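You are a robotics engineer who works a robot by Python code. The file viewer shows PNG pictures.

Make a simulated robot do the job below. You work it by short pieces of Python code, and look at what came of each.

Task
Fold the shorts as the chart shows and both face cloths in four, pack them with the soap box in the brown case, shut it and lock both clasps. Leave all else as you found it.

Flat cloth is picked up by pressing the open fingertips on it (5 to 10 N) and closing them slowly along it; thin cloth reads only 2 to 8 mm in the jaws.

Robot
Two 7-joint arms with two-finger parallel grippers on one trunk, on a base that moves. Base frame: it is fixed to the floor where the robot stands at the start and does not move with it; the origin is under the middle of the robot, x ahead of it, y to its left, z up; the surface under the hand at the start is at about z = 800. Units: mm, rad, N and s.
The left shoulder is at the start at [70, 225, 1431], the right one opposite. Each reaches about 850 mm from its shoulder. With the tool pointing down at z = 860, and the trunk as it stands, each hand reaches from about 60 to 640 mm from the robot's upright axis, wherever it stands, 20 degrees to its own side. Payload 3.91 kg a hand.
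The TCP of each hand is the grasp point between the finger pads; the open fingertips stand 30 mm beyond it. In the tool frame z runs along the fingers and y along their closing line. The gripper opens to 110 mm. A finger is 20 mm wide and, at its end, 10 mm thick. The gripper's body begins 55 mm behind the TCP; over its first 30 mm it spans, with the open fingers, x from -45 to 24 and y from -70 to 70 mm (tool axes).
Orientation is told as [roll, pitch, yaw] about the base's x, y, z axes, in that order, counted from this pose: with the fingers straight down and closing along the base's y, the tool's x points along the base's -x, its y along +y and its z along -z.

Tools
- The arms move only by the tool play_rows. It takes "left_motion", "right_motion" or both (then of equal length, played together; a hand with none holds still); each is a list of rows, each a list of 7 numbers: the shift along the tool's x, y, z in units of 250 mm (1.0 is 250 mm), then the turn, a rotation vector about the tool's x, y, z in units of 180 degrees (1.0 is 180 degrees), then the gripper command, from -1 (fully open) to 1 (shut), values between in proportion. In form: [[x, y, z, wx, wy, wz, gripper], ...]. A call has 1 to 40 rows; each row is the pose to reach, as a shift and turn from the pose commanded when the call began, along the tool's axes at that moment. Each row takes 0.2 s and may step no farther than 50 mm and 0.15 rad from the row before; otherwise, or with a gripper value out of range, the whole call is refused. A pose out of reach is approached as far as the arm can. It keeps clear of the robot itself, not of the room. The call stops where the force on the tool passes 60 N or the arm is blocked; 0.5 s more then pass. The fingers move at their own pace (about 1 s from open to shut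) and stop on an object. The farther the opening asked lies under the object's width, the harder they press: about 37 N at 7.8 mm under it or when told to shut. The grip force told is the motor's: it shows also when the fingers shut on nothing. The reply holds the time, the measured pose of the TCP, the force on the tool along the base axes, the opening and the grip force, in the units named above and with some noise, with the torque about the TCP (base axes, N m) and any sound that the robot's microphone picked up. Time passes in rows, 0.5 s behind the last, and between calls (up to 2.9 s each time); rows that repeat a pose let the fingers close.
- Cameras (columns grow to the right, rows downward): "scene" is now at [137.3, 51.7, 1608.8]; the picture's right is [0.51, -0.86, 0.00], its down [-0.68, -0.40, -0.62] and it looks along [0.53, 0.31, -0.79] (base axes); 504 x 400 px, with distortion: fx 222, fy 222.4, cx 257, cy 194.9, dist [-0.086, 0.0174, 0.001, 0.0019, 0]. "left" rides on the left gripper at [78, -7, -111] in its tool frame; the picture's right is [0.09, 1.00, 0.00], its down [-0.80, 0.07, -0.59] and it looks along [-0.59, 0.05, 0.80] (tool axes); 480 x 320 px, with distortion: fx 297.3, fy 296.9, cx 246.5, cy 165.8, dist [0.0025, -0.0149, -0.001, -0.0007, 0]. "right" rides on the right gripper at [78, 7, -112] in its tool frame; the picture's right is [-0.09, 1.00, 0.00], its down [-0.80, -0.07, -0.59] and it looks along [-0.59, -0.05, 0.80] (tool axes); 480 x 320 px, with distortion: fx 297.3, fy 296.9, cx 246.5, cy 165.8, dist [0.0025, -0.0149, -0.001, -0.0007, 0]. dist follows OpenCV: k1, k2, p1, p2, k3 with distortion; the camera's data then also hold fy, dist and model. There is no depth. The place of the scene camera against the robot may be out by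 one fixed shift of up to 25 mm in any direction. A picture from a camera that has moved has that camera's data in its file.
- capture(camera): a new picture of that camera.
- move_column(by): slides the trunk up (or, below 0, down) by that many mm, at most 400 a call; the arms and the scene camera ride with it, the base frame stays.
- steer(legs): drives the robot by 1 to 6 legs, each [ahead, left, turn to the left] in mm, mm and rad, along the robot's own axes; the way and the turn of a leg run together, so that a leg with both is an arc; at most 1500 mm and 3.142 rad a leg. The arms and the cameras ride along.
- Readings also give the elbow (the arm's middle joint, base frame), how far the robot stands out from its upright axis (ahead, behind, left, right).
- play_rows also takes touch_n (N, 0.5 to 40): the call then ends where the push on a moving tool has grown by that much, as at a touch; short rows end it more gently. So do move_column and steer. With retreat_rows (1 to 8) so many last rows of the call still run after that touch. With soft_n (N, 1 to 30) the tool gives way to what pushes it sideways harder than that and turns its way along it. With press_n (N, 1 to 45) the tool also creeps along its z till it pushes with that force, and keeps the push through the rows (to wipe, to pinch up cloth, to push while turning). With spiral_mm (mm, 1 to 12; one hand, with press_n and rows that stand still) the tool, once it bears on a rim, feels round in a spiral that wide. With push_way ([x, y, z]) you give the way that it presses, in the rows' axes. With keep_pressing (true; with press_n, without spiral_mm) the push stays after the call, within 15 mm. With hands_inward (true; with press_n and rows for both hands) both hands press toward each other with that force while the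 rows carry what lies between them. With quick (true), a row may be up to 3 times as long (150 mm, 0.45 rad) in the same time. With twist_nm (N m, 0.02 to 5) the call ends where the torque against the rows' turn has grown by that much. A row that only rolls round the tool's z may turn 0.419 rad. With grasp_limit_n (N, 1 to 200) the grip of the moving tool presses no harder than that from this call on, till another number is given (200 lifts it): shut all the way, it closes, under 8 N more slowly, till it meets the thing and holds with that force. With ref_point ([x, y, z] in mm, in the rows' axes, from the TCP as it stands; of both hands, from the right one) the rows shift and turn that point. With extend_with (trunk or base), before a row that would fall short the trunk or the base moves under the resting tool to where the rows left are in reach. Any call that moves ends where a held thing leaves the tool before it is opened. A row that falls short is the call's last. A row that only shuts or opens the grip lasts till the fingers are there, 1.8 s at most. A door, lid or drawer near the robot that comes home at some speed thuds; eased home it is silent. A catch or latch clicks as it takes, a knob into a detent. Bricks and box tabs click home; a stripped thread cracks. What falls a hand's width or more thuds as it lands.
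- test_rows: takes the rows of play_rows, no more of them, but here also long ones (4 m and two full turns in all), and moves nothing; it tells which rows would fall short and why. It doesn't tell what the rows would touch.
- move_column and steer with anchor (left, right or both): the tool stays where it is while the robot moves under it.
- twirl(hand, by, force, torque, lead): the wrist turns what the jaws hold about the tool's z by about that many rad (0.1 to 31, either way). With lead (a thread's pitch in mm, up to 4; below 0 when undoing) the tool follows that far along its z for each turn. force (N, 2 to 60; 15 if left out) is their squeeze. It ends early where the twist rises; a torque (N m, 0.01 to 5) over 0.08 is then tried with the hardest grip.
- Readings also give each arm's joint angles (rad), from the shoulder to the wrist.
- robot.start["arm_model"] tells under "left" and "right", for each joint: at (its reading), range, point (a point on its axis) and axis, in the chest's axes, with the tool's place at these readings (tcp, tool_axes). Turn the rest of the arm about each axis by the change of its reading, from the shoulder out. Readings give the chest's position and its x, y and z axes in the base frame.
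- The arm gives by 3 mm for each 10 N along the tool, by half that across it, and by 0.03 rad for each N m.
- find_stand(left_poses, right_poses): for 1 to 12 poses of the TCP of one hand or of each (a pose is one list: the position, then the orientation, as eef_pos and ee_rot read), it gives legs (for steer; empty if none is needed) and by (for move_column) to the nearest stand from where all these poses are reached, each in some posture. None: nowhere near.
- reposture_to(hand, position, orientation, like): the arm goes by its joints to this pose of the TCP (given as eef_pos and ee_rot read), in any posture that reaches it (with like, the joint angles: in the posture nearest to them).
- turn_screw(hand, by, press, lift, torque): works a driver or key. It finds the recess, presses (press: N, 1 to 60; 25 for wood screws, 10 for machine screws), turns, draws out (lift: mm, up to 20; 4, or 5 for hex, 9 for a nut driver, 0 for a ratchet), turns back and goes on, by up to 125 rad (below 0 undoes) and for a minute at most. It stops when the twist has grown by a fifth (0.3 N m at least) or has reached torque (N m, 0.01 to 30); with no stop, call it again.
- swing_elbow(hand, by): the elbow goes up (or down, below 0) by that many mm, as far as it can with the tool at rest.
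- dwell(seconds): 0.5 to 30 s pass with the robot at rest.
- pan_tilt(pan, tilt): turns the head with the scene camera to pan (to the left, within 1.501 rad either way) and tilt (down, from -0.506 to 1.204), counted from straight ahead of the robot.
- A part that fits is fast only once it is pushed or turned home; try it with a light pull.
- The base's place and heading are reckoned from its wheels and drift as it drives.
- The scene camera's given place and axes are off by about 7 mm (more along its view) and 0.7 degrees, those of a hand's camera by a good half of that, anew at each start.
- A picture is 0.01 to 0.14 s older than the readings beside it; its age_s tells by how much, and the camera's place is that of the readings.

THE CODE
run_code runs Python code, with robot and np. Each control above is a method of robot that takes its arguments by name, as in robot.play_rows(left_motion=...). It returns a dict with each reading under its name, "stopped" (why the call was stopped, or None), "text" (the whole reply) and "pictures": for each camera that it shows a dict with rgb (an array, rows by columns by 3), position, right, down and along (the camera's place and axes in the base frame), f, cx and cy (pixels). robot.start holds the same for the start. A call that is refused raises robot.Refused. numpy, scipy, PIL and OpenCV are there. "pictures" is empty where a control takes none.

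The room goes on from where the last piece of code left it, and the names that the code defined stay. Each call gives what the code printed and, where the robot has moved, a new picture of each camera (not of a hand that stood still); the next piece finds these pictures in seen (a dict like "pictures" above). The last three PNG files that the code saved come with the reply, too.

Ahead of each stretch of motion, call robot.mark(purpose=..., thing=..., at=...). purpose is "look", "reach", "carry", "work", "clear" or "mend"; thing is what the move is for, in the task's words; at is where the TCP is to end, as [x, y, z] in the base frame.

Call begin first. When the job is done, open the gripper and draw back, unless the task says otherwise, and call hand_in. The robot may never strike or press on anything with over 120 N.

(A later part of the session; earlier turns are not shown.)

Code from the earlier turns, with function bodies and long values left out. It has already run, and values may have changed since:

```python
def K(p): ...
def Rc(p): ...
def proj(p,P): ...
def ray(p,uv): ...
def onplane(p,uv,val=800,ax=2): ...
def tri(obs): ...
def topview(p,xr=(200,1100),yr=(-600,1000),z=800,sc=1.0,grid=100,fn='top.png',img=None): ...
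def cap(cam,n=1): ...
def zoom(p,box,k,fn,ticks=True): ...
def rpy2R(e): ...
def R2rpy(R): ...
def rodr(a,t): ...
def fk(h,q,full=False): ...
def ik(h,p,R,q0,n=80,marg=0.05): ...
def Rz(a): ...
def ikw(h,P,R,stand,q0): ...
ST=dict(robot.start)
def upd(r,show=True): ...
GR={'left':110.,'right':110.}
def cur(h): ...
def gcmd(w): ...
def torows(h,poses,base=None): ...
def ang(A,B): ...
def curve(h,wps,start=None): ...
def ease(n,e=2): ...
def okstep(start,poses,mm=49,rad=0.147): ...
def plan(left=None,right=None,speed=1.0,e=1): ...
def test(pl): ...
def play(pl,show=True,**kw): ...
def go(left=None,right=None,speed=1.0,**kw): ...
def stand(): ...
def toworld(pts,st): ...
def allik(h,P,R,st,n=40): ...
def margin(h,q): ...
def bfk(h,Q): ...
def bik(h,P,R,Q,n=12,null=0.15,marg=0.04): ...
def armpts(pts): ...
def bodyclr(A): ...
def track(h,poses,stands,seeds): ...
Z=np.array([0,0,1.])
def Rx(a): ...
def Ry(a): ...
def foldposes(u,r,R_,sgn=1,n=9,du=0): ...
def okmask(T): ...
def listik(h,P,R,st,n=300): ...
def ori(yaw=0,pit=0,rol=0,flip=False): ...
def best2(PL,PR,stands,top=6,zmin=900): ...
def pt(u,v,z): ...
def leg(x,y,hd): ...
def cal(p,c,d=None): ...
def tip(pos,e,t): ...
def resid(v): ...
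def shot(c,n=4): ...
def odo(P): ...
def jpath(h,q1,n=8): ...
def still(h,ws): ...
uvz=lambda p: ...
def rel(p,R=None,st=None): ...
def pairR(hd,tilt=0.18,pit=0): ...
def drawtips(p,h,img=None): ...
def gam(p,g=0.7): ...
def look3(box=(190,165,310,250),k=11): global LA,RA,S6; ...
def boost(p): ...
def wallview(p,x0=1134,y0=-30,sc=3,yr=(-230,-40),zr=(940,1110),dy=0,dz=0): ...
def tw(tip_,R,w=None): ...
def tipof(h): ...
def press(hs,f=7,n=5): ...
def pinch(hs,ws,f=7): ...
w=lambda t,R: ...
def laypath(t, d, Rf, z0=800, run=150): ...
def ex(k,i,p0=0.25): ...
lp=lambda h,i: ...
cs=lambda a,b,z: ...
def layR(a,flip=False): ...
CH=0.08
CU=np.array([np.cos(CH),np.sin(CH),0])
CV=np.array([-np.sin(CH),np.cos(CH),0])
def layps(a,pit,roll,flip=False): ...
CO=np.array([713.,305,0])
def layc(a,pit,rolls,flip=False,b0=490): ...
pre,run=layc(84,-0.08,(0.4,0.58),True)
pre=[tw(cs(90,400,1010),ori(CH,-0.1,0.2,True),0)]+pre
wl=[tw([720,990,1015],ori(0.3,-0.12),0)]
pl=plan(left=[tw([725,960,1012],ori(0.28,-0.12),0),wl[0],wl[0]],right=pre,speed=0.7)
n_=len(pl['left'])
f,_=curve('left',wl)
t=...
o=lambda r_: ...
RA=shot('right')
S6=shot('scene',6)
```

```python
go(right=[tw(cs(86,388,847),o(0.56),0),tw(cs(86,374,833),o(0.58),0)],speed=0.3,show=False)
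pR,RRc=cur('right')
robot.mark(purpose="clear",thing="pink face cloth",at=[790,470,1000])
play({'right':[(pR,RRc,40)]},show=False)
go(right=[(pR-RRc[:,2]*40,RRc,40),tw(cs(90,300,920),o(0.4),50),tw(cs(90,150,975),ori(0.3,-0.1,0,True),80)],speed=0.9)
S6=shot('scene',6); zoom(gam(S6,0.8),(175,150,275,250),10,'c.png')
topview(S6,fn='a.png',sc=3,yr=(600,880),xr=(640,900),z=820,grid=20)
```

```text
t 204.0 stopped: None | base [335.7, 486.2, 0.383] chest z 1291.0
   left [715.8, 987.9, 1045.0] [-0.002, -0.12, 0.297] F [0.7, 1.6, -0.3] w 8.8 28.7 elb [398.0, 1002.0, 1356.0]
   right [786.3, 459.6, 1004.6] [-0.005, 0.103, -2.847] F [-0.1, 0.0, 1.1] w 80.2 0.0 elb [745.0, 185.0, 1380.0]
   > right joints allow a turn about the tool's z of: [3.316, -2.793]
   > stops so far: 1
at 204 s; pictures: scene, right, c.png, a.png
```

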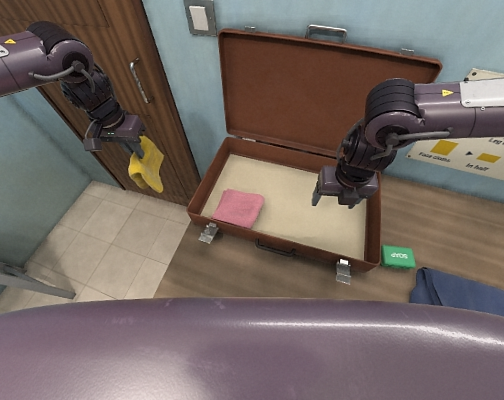

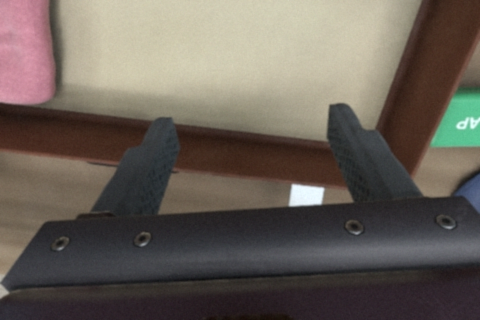

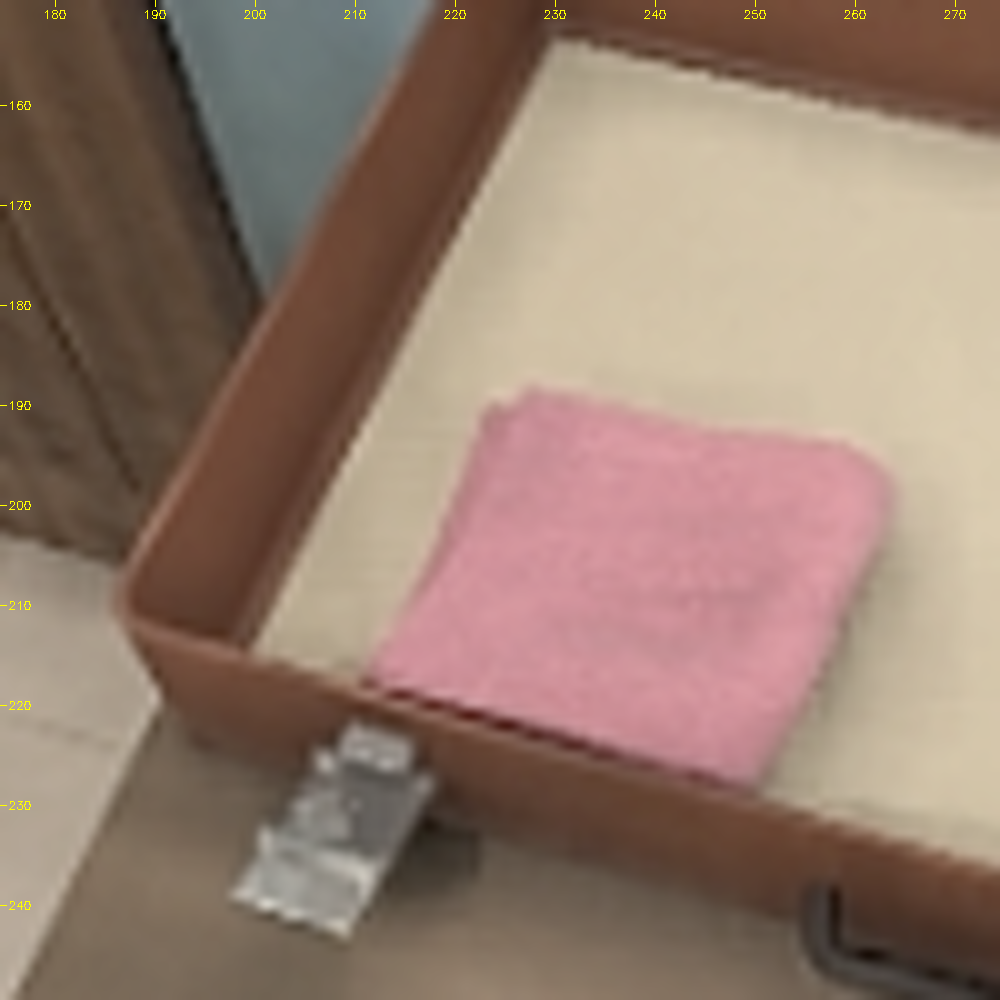

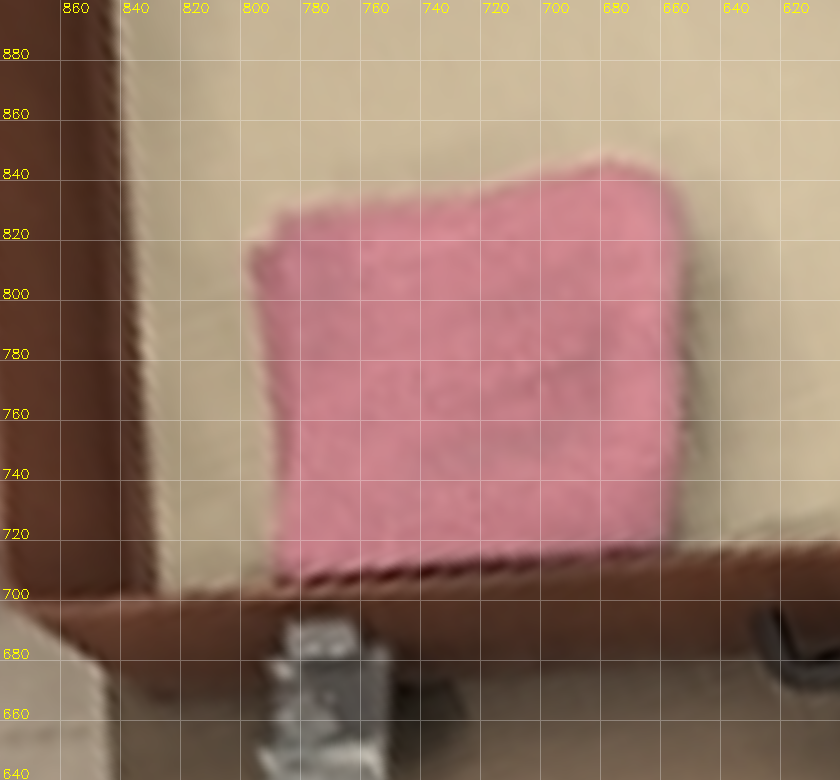

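```python
robot.mark(purpose="carry",thing="yellow face cloth, into the case",at=[915,680,858])
x,y,hd=ST['robot x, y, heading']
r=upd(robot.steer(legs=[leg(x,y-10,0.10)]))
S7=shot('scene',5); LA=shot('left')
topview(S7,fn='b.png',sc=1.7,yr=(250,920),xr=(600,1100),z=805,grid=50)
zoom(gam(LA),(0,0,480,220),3,'a.png')
oL=lambda r_:ori(CH,-0.08,r_)
preL=[tw(cs(236,495,985),oL(0.25),0),tw(cs(236,492,913),oL(0.4),0)]
runL=[tw(cs(236,462,899),oL(0.42),0),tw(cs(236,432,884),oL(0.47),0),tw(cs(236,405,866),oL(0.52),0),tw(cs(236,388,847),oL(0.55),0),tw(cs(236,374,833),oL(0.56),0)]
t=test(plan(left=preL+runL,right=[tw([770,225,960],ori(0.2,0,0,True),100)]))
```

```text
t 205.7 stopped: None | base [332.8, 472.3, 0.109] chest z 1290.9
   left [838.2, 856.2, 1044.5] [-0.004, -0.119, 0.03] F [0.5, 3.0, -1.0] w 9.0 29.6 elb [536.0, 955.0, 1356.0]
   right [762.1, 328.9, 1004.6] [0.002, 0.103, -3.121] F [-1.2, -1.1, -0.6] w 80.2 0.0 elb [648.0, 76.0, 1381.0]
   > stops so far: 1
test(9 rows): every row is in reach
at 207 s; pictures: scene, right, left, b.png, a.png
```

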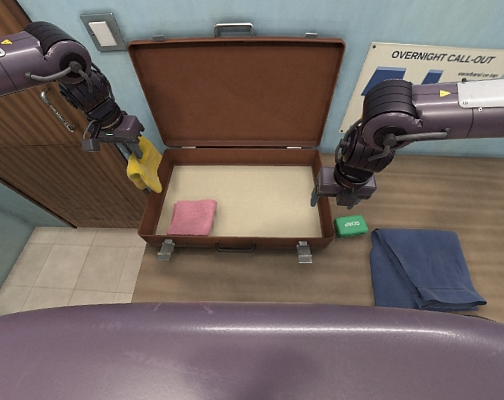

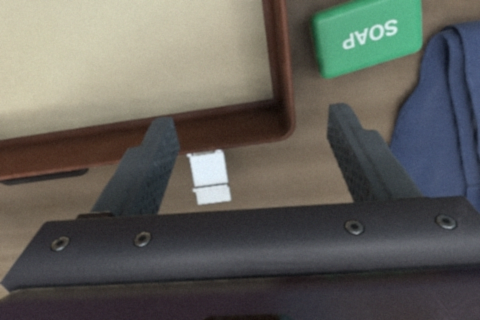

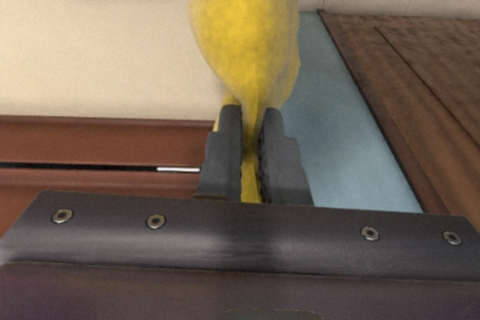

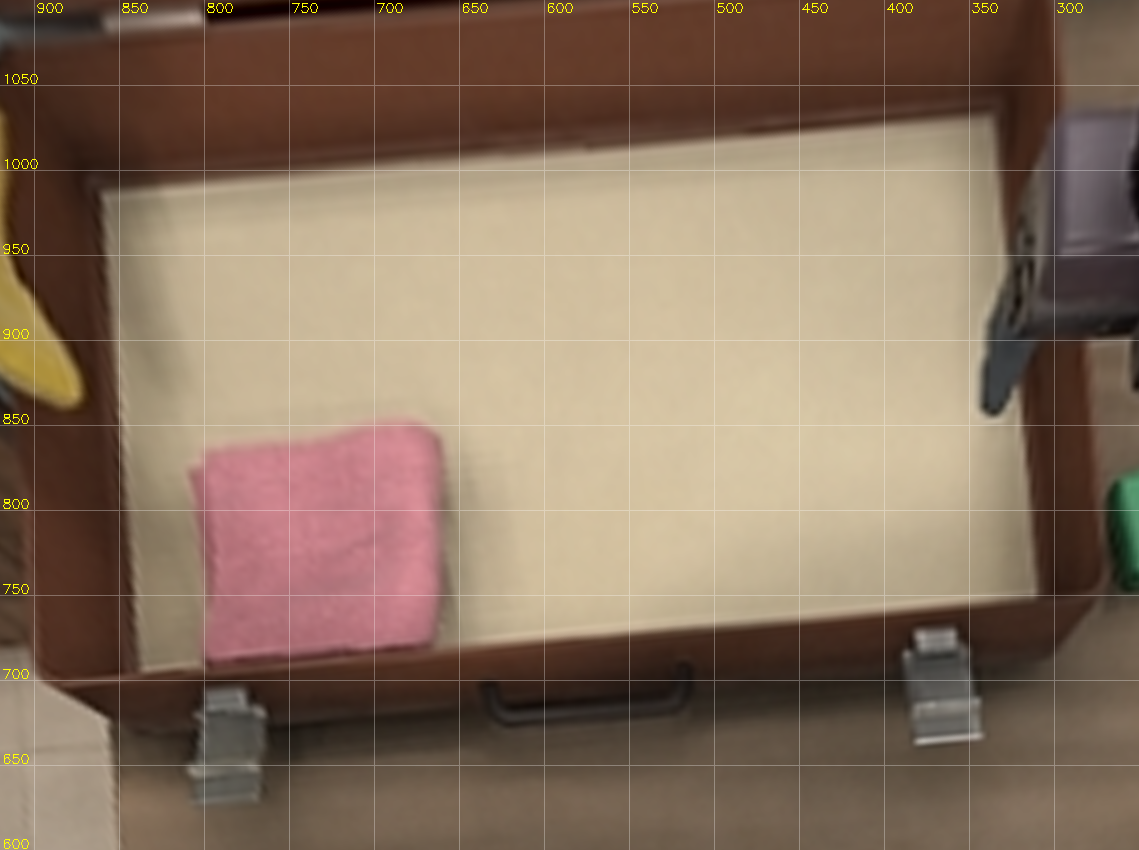

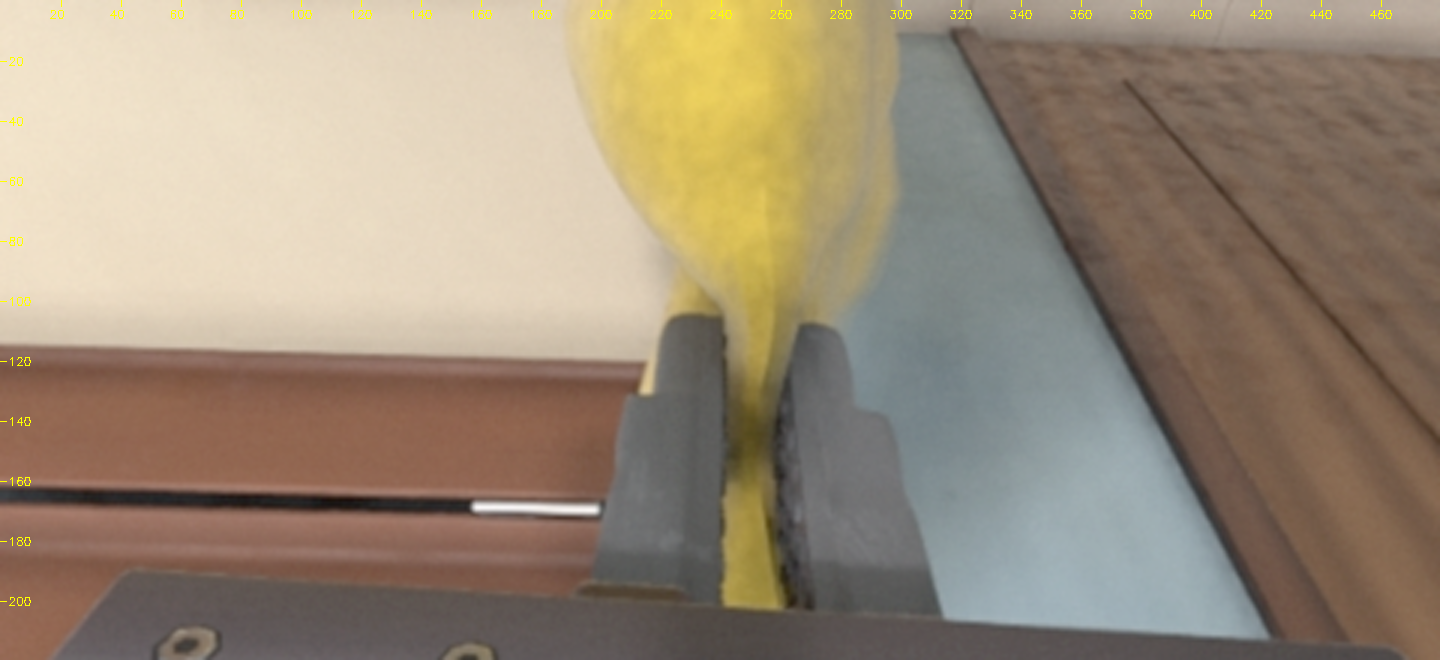

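```python
print(cur('left'),cur('right'))
print(CO,CH,GR)
```

```text
(array([ 838.2,  856.2, 1044.5]), array([[-9.92481068e-01, -2.95205978e-02,  1.18784952e-01],
       [-2.97833676e-02,  9.99556282e-01, -4.37172006e-04],
       [-1.18719339e-01, -3.97170082e-03, -9.92919908e-01]])) (array([ 762.1,  328.9, 1004.6]), array([[ 9.94489290e-01,  2.03855648e-02,  1.02837153e-01],
       [ 2.04820687e-02, -9.99790214e-01,  1.17566452e-04],
       [ 1.02817975e-01,  1.98939905e-03, -9.94698199e-01]]))
[713. 305.   0.] 0.08 {'left': 0.0, 'right': 80.0}
at 207 s; pictures: none, as the robot has not moved
```

```python
S=shot('scene',4); L_=shot('left',2); R_=shot('right',2)
zoom(S,(0,0,504,400),2,'a.png'); zoom(L_,(0,0,480,320),2,'b.png'); zoom(R_,(0,0,480,320),2,'c.png')
for w in preL+runL: print(w[0].round(),R2rpy(w[1]),w[2], (w[0]+30*w[1][:,2]).round())
```

```text
[ 907.  810. 1014.] [ 0.25 -0.08  0.08] 0 [909. 817. 985.]
[908. 802. 941.] [ 0.4  -0.08  0.08] 0 [909. 814. 913.]
[910. 772. 926.] [ 0.42 -0.08  0.08] 0 [911. 784. 899.]
[913. 741. 911.] [ 0.47 -0.08  0.08] 0 [914. 754. 884.]
[915. 713. 892.] [ 0.52 -0.08  0.08] 0 [916. 728. 866.]
[916. 695. 872.] [ 0.55 -0.08  0.08] 0 [917. 711. 847.]
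[918. 681. 858.] [ 0.56 -0.08  0.08] 0 [918. 697. 833.]
at 208 s; pictures: a.png, b.png, c.png
```

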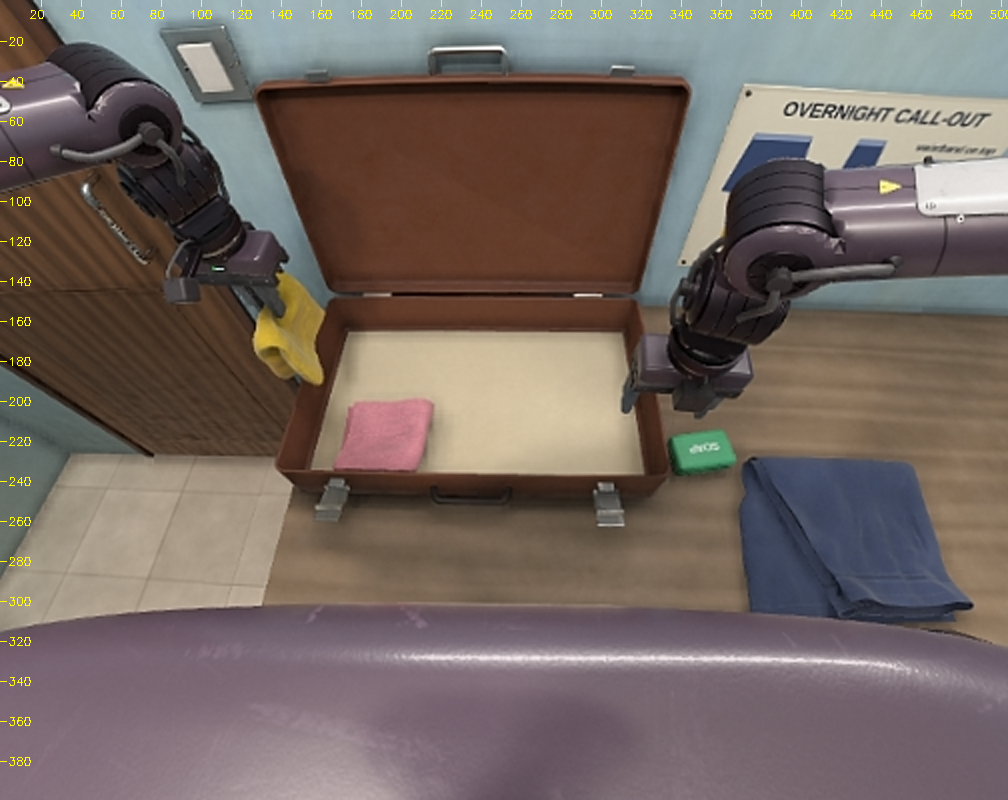

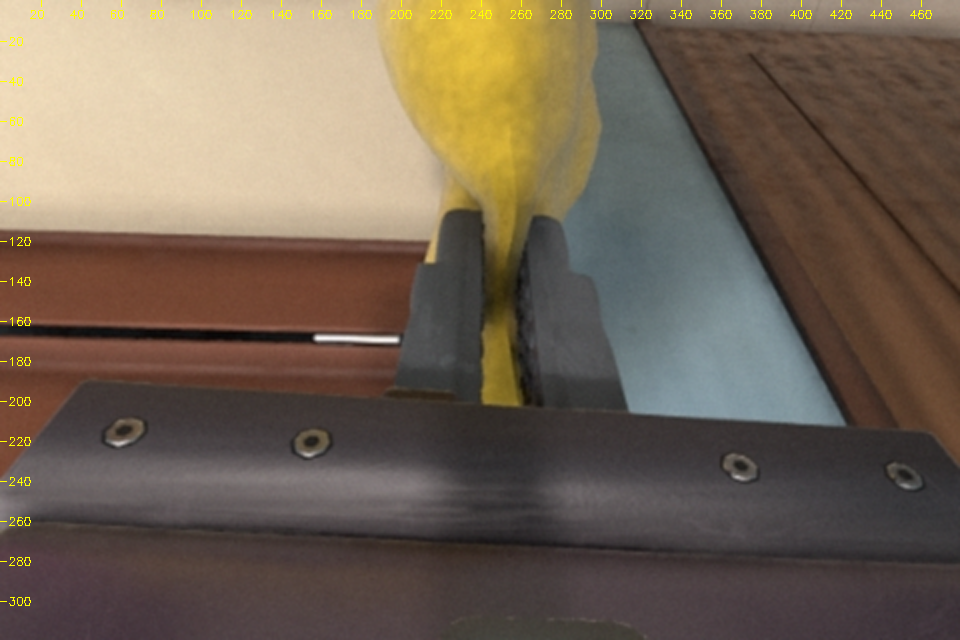

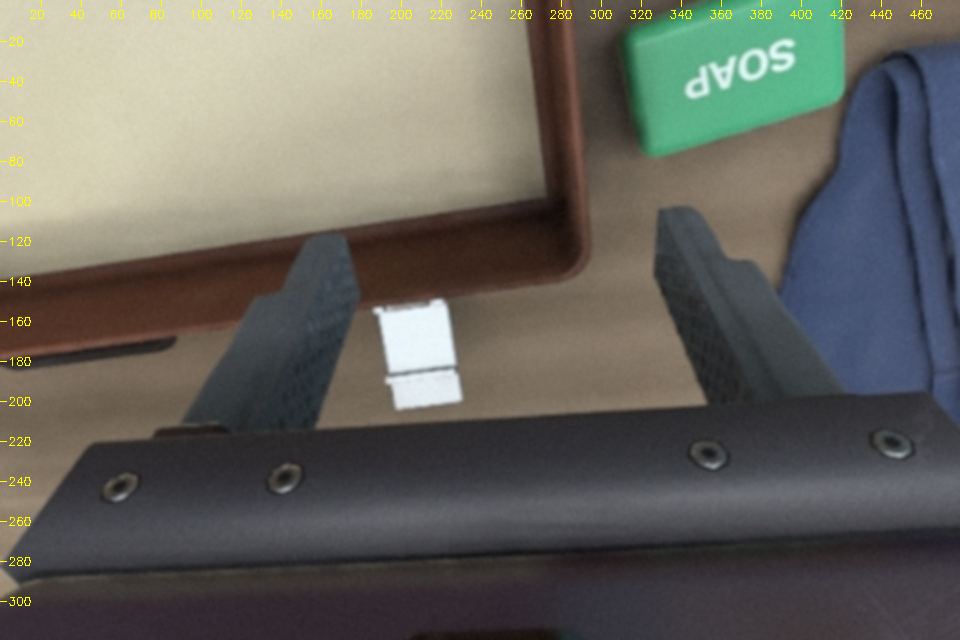

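```python
robot.mark(purpose="carry",thing="yellow face cloth",at=[918,681,858])
pl=plan(left=preL,speed=0.7); r=play(pl)
S=shot('scene',4); zoom(S,(120,90,340,260),4,'a.png')
L_=shot('left',2); zoom(L_,(0,0,480,320),2,'b.png')
```

```text
t 209.7 stopped: None | base [332.8, 472.2, 0.109] chest z 1290.0
   left [908.0, 800.1, 940.5] [0.4, -0.084, 0.075] F [1.0, 2.4, -0.6] w 8.8 29.0 elb [660.0, 813.0, 1310.0]
   right [761.8, 326.5, 1004.3] [0.0, 0.103, -3.122] F [-0.3, 0.3, 0.1] w 80.2 0.0 elb [647.0, 75.0, 1380.0]
   > left joints allow a turn about the tool's z of: [5.411, -0.698]
   > stops so far: 1
at 210 s; pictures: scene, left, a.png, b.png
```

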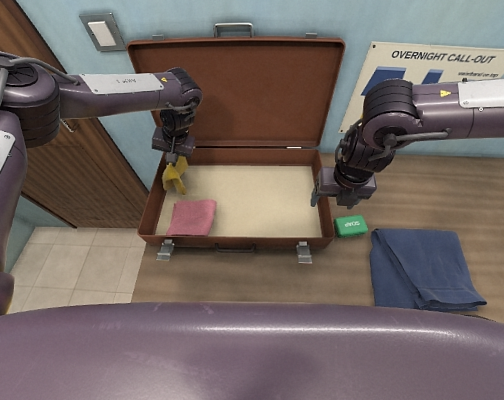

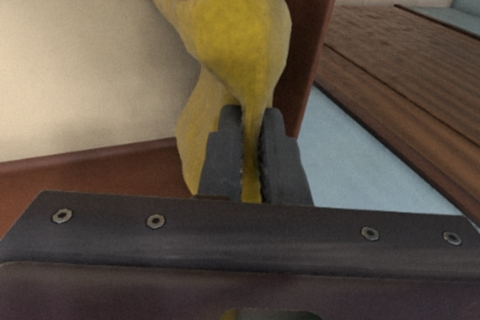

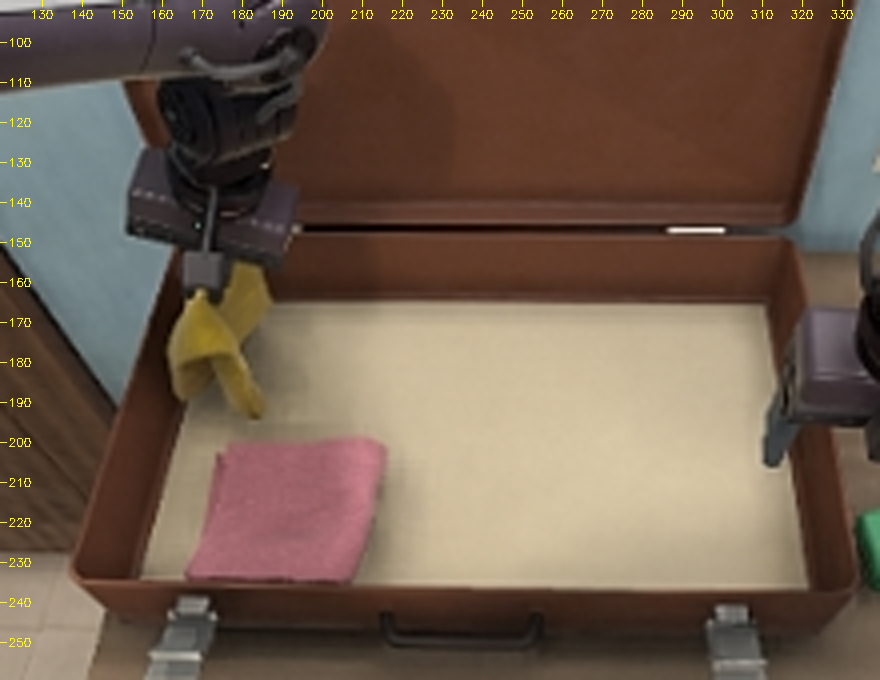

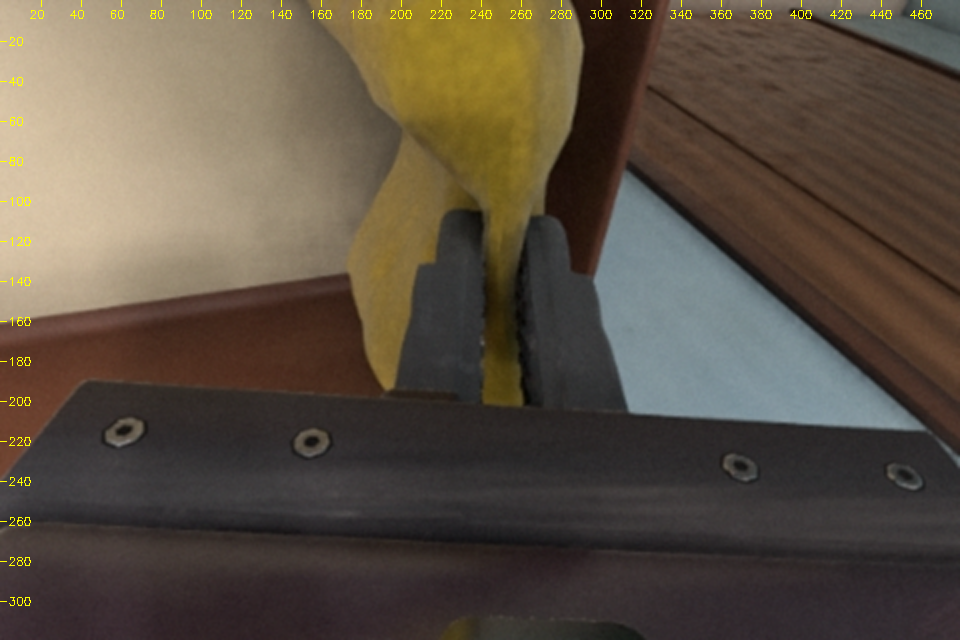

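```python
S=shot('scene',8)
im=np.clip((S['rgb'].astype(float)-15)*1.5,0,255).astype(np.uint8)
zoom(im,(150,140,230,215),12,'a.png')
def tocs(P):
    P=np.atleast_2d(P); d=P-CO; return np.c_[d@CU,d@CV,P[:,2]].round()
for z in (805,820,840):
    print(z,tocs(onplane(S,[(184,194),(165,190),(187,165)],z)).tolist())
print(tocs(tipof('left')),proj(S,tipof('left')))
```

```text
805 [[188.0, 464.0, 805.0], [204.0, 538.0, 805.0], [320.0, 479.0, 805.0]]
820 [[179.0, 458.0, 820.0], [194.0, 530.0, 820.0], [307.0, 472.0, 820.0]]
840 [[166.0, 450.0, 840.0], [181.0, 519.0, 840.0], [291.0, 464.0, 840.0]]
[[236. 490. 913.]] [169.94123331 163.55523427]
at 210 s; pictures: a.png
```

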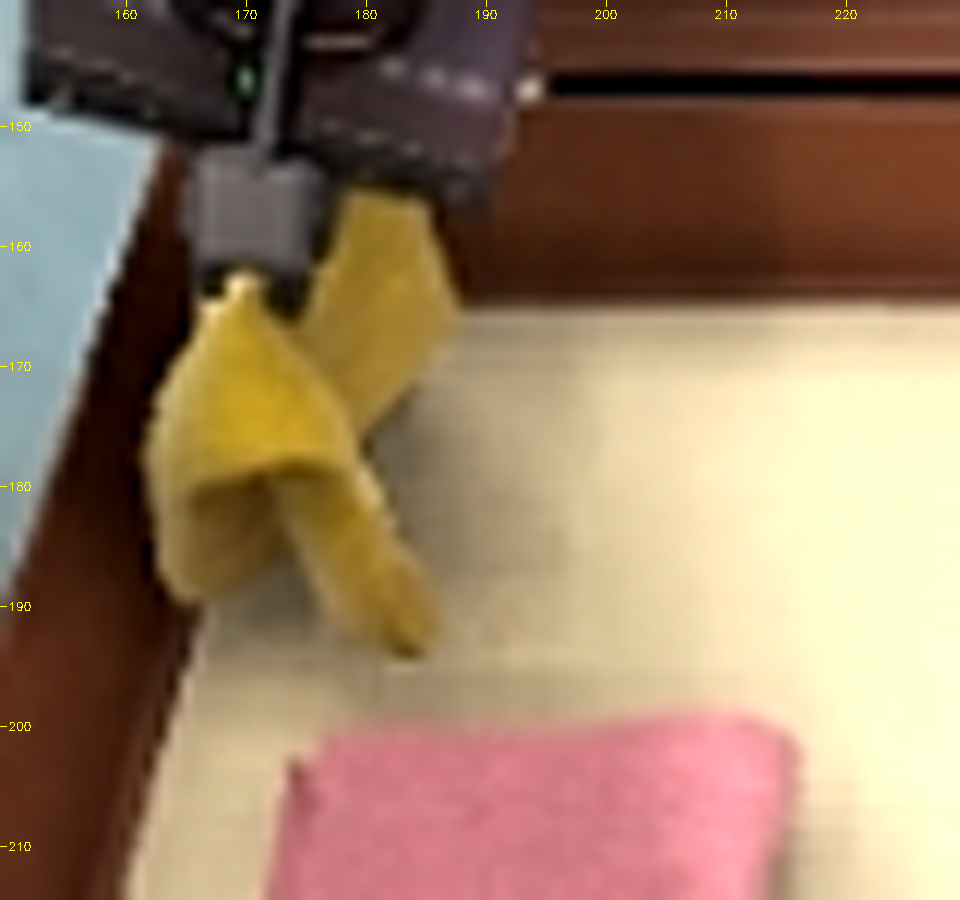

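```python
runL=[tw(cs(236,462,910),oL(.42),0),tw(cs(236,432,896),oL(.47),0),tw(cs(236,403,874),oL(.52),0),tw(cs(236,381,850),oL(.55),0),tw(cs(236,366,833),oL(.56),0)]
robot.mark(purpose="carry",thing="yellow face cloth",at=list(map(float,runL[-1][0].round())))
pl=plan(left=runL,speed=0.3); test(pl); r=play(pl)
S=shot('scene',6)
im=np.clip((S['rgb'].astype(float)-15)*1.3,0,255).astype(np.uint8)
zoom(im,(140,130,260,245),8,'a.png')
L_=shot('left',2); zoom(L_,(0,0,480,320),2,'b.png')
```

```text
test(11 rows): left hand would fall short: row 10, 11 (row 10: joint 3 at its end (1 is at the shoulder); short by 4.0 mm and 0.0 rad; another posture of the arm reaches the last pose; with extend_with the robot looks for a place from which the rows are in reach)
t 212.9 stopped: None | base [332.8, 472.2, 0.109] chest z 1291.3
   left [920.1, 679.9, 866.5] [0.557, -0.08, 0.08] F [-0.1, 2.6, -0.2] w 8.8 28.6 elb [655.0, 627.0, 1199.0]
   right [762.0, 326.6, 1004.3] [0.0, 0.103, -3.122] F [0.9, 1.0, 0.8] w 80.2 0.0 elb [648.0, 76.0, 1381.0]
   > left hand out of reach, approached as far as the arm can: row 10 (row 10: joint 3 at its end (1 is at the shoulder); short by 4.0 mm and 0.0 rad)
   > left joints allow a turn about the tool's z of: [5.411, -0.175]
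   > stops so far: 1
at 213 s; pictures: scene, left, a.png, b.png
```

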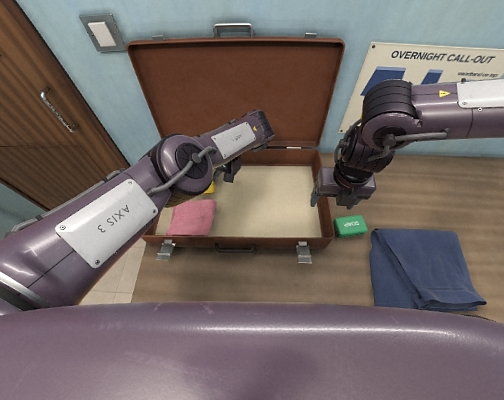

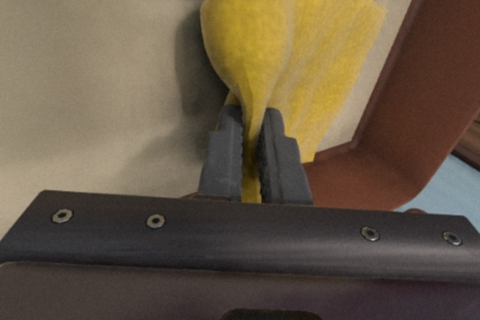

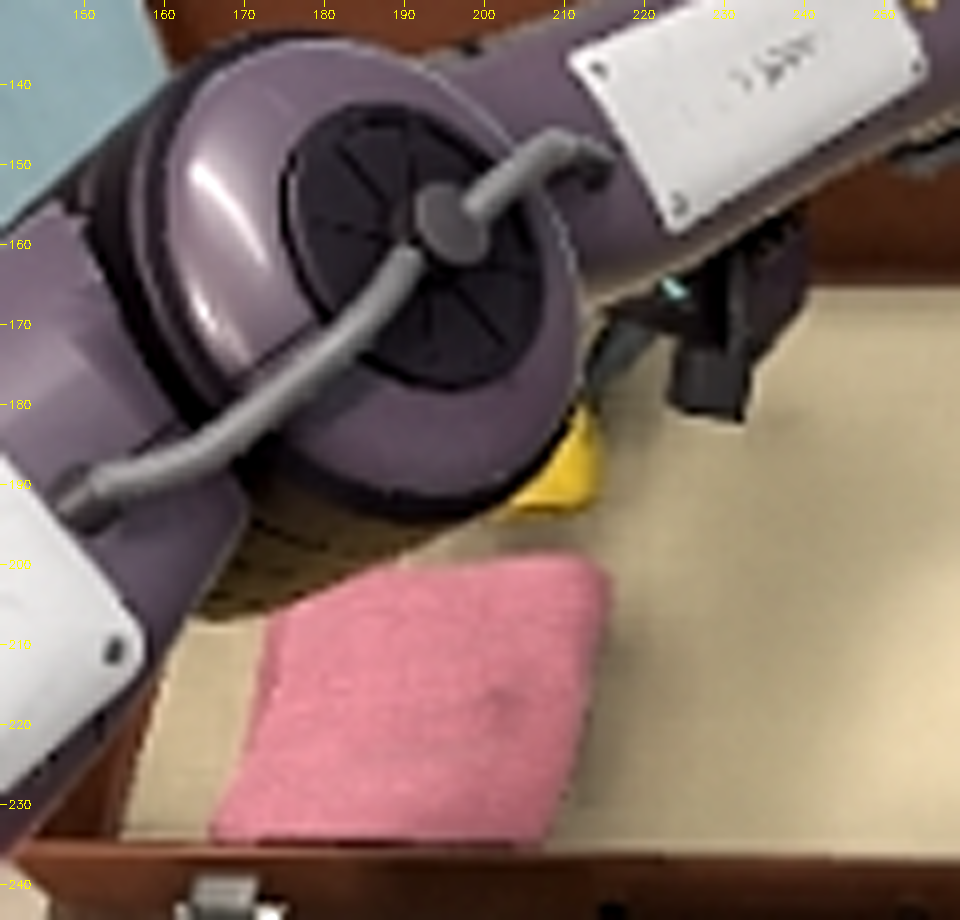

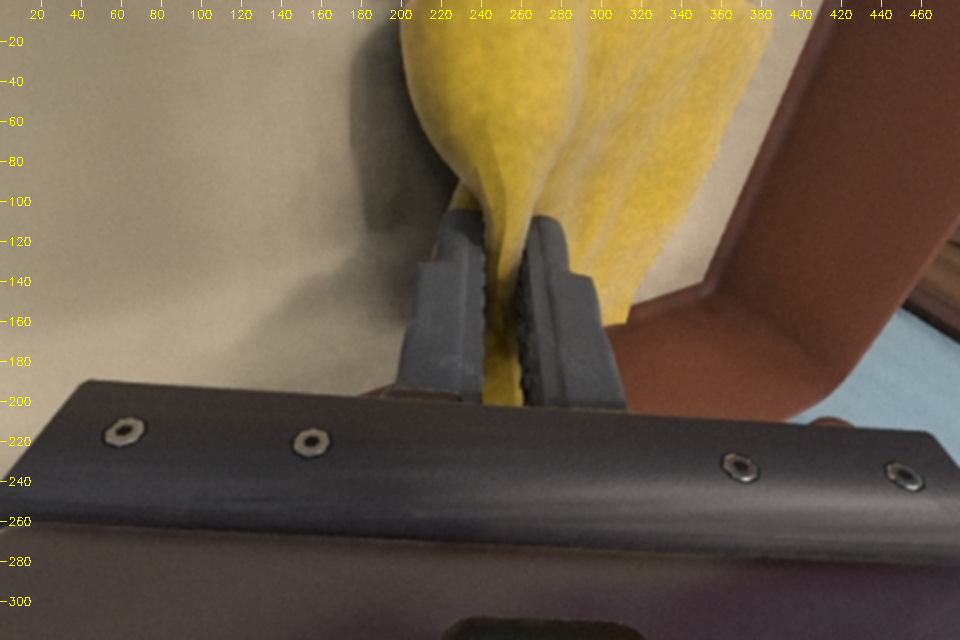

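```python
p,R=cur('left'); print(ST['left_joints'] if 'left_joints' in ST else [k for k in ST])
print(tocs(tipof('left')))
GR['left']=40
wps=[(p-R[:,2]*25+Z*12,R,40),(p+np.array([-8,-5,75]),oL(.35),50),tw((800,720,1010),ori(CH,-0.05,0.0),60)]
pl=plan(left=wps,speed=0.7); test(pl); GR['left']=0
```

```text
['stopped', 'text', 'clock', 'left_eef_pos', 'left_ee_rot', 'left_force', 'left_moment', 'left_width', 'left_finger_force', 'left_joint angles', 'left_elbow', 'right_eef_pos', 'right_ee_rot', 'right_force', 'right_moment', 'right_width', 'right_finger_force', 'right_joint angles', 'right_elbow', 'trunk travel left (down, up)', 'robot x, y, heading', 'stands out', 'chest position', 'chest axes', 'head pan, tilt', 'pictures', 'arm_model', "left joints allow a turn about the tool's z of", 'stops so far', 'stopped in row 4 (right hand)', "right joints allow a turn about the tool's z of", 'left_mean force', 'right_mean force', 'cut short', 'left hand out of reach, approached as far as the arm can']
[[238. 373. 841.]]
test(10 rows): every row is in reach
at 213 s; pictures: scene
```

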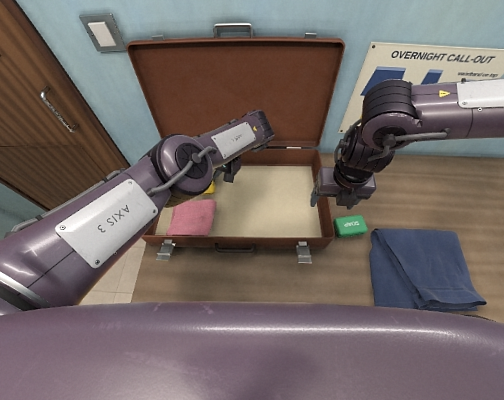

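```python
p,R=cur('left')
RLp,RRp=pairR(0.109,0.1,0.0)
wps=[(p-R[:,2]*25+Z*12,R,40),(p+np.array([-8,-5,75]),oL(.35),50),tw((830,730,980),ori(CH-0.6,-0.03,0.1),55),tw((760,790,1010),RLp,60)]
GR['left']=40
pl=plan(left=wps,speed=0.75); t=test(pl)
if 'every row is in reach' in t['text']:
    robot.mark(purpose="clear",thing="yellow face cloth",at=list(map(float,wps[-1][0].round())))
    upd(robot.play_rows(left_motion=still('left',[40])))
    pl=plan(left=wps,speed=0.75); play(pl)
    S=shot('scene',8)
    im=np.clip((S['rgb'].astype(float)-15)*1.2,0,255).astype(np.uint8)
    zoom(im,(140,140,250,245),9,'a.png')
    L_=shot('left',3); zoom(L_,(0,0,480,320),2,'b.png')
else: GR['left']=0
```

```text
test(18 rows): every row is in reach
t 213.9 stopped: None | base [332.8, 472.2, 0.109] chest z 1291.3
   left [919.2, 679.5, 866.7] [0.558, -0.079, 0.08] F [-0.3, 2.0, 0.0] w 39.8 0.1 elb [656.0, 628.0, 1200.0]
   right [762.0, 325.8, 1004.2] [-0.002, 0.103, -3.122] F [0.7, 1.3, 0.6] w 80.2 0.1 elb [648.0, 76.0, 1381.0]
   > left joints allow a turn about the tool's z of: [5.411, -0.175]
   > stops so far: 1
t 218.4 stopped: None | base [332.8, 472.2, 0.109] chest z 1291.0
   left [756.8, 795.5, 1040.9] [-0.003, -0.105, -1.461] F [0.6, 1.9, -0.3] w 58.9 0.0 elb [508.0, 966.0, 1373.0]
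   right [761.8, 327.4, 1004.5] [0.0, 0.103, -3.122] F [-0.4, 0.4, 0.6] w 80.2 0.0 elb [648.0, 76.0, 1381.0]
   > left joints allow a turn about the tool's z of: [3.84, -2.094]
   > stops so far: 1
at 218 s; pictures: scene, left, a.png, b.png
```

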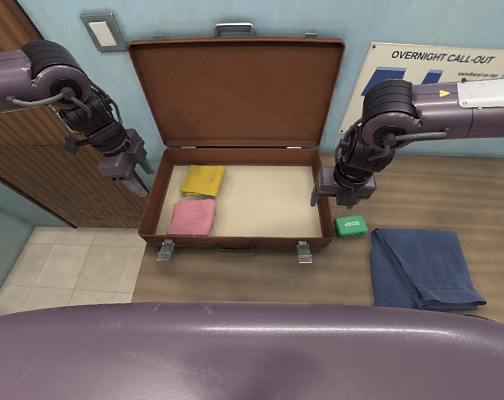

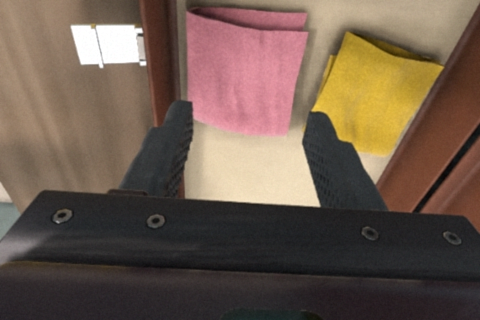

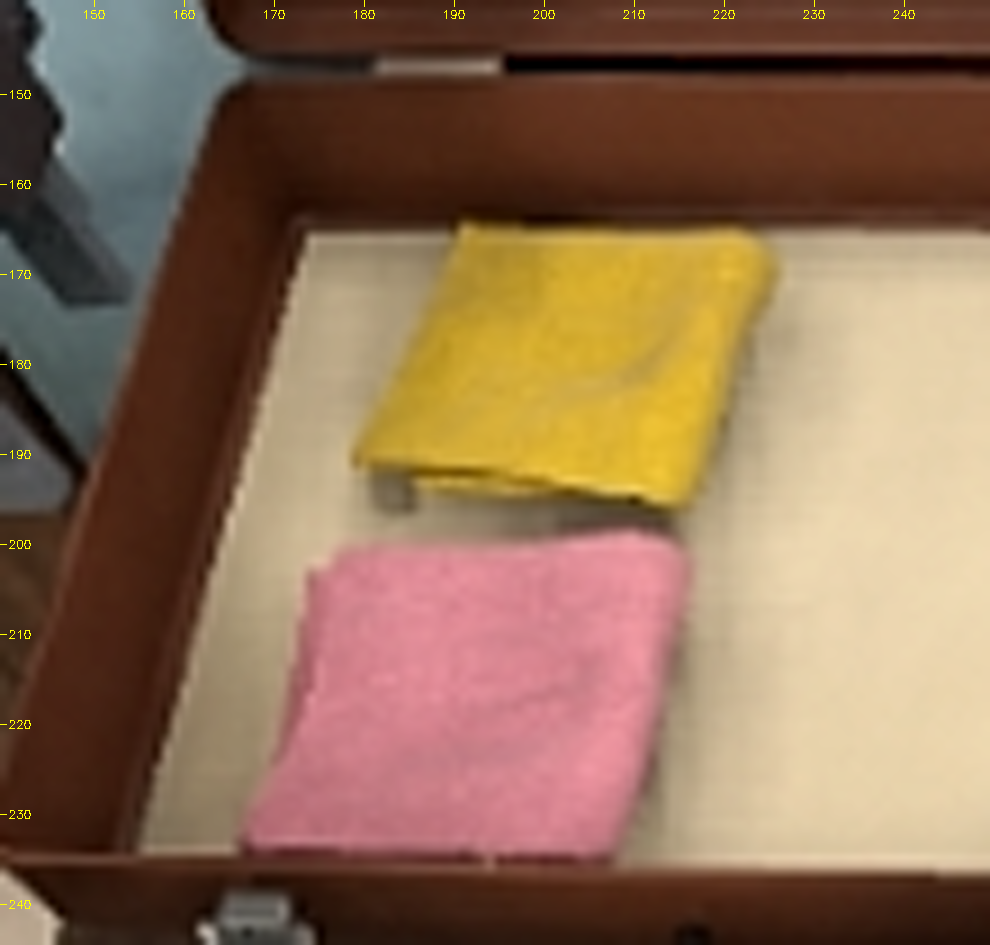

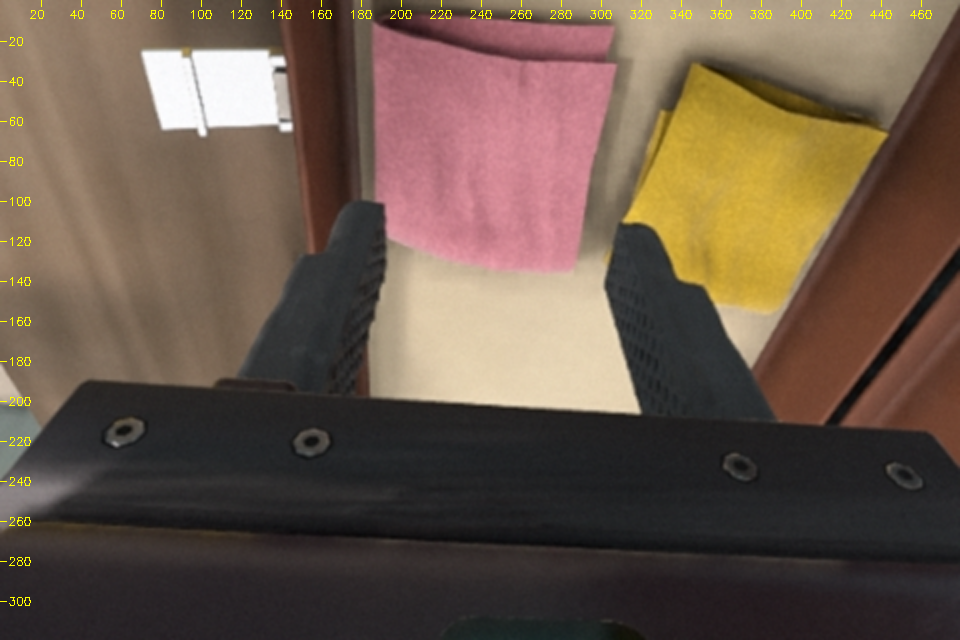

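```python
LF=shot('left',4); SF=shot('scene',8); RF=shot('right',4)
topview(LF,(560,1060),(560,900),z=815,sc=2,grid=50,fn='a.png')
topview(SF,(480,900),(-220,340),z=815,sc=1.8,grid=50,fn='b.png',img=np.clip((SF['rgb'].astype(float)-20)*1.8,0,255).astype(np.uint8))
zoom(gam(LF),(170,0,460,170),4,'c.png')
print(ST['left_joint angles'],ST['right_joint angles'])
```

```text
[2.126, 1.005, -2.227, 1.915, -1.229, 0.279, 0.867] [2.046, 0.805, -2.21, 2.164, -1.136, 0.009, -0.206]
at 218 s; pictures: a.png, b.png, c.png
```

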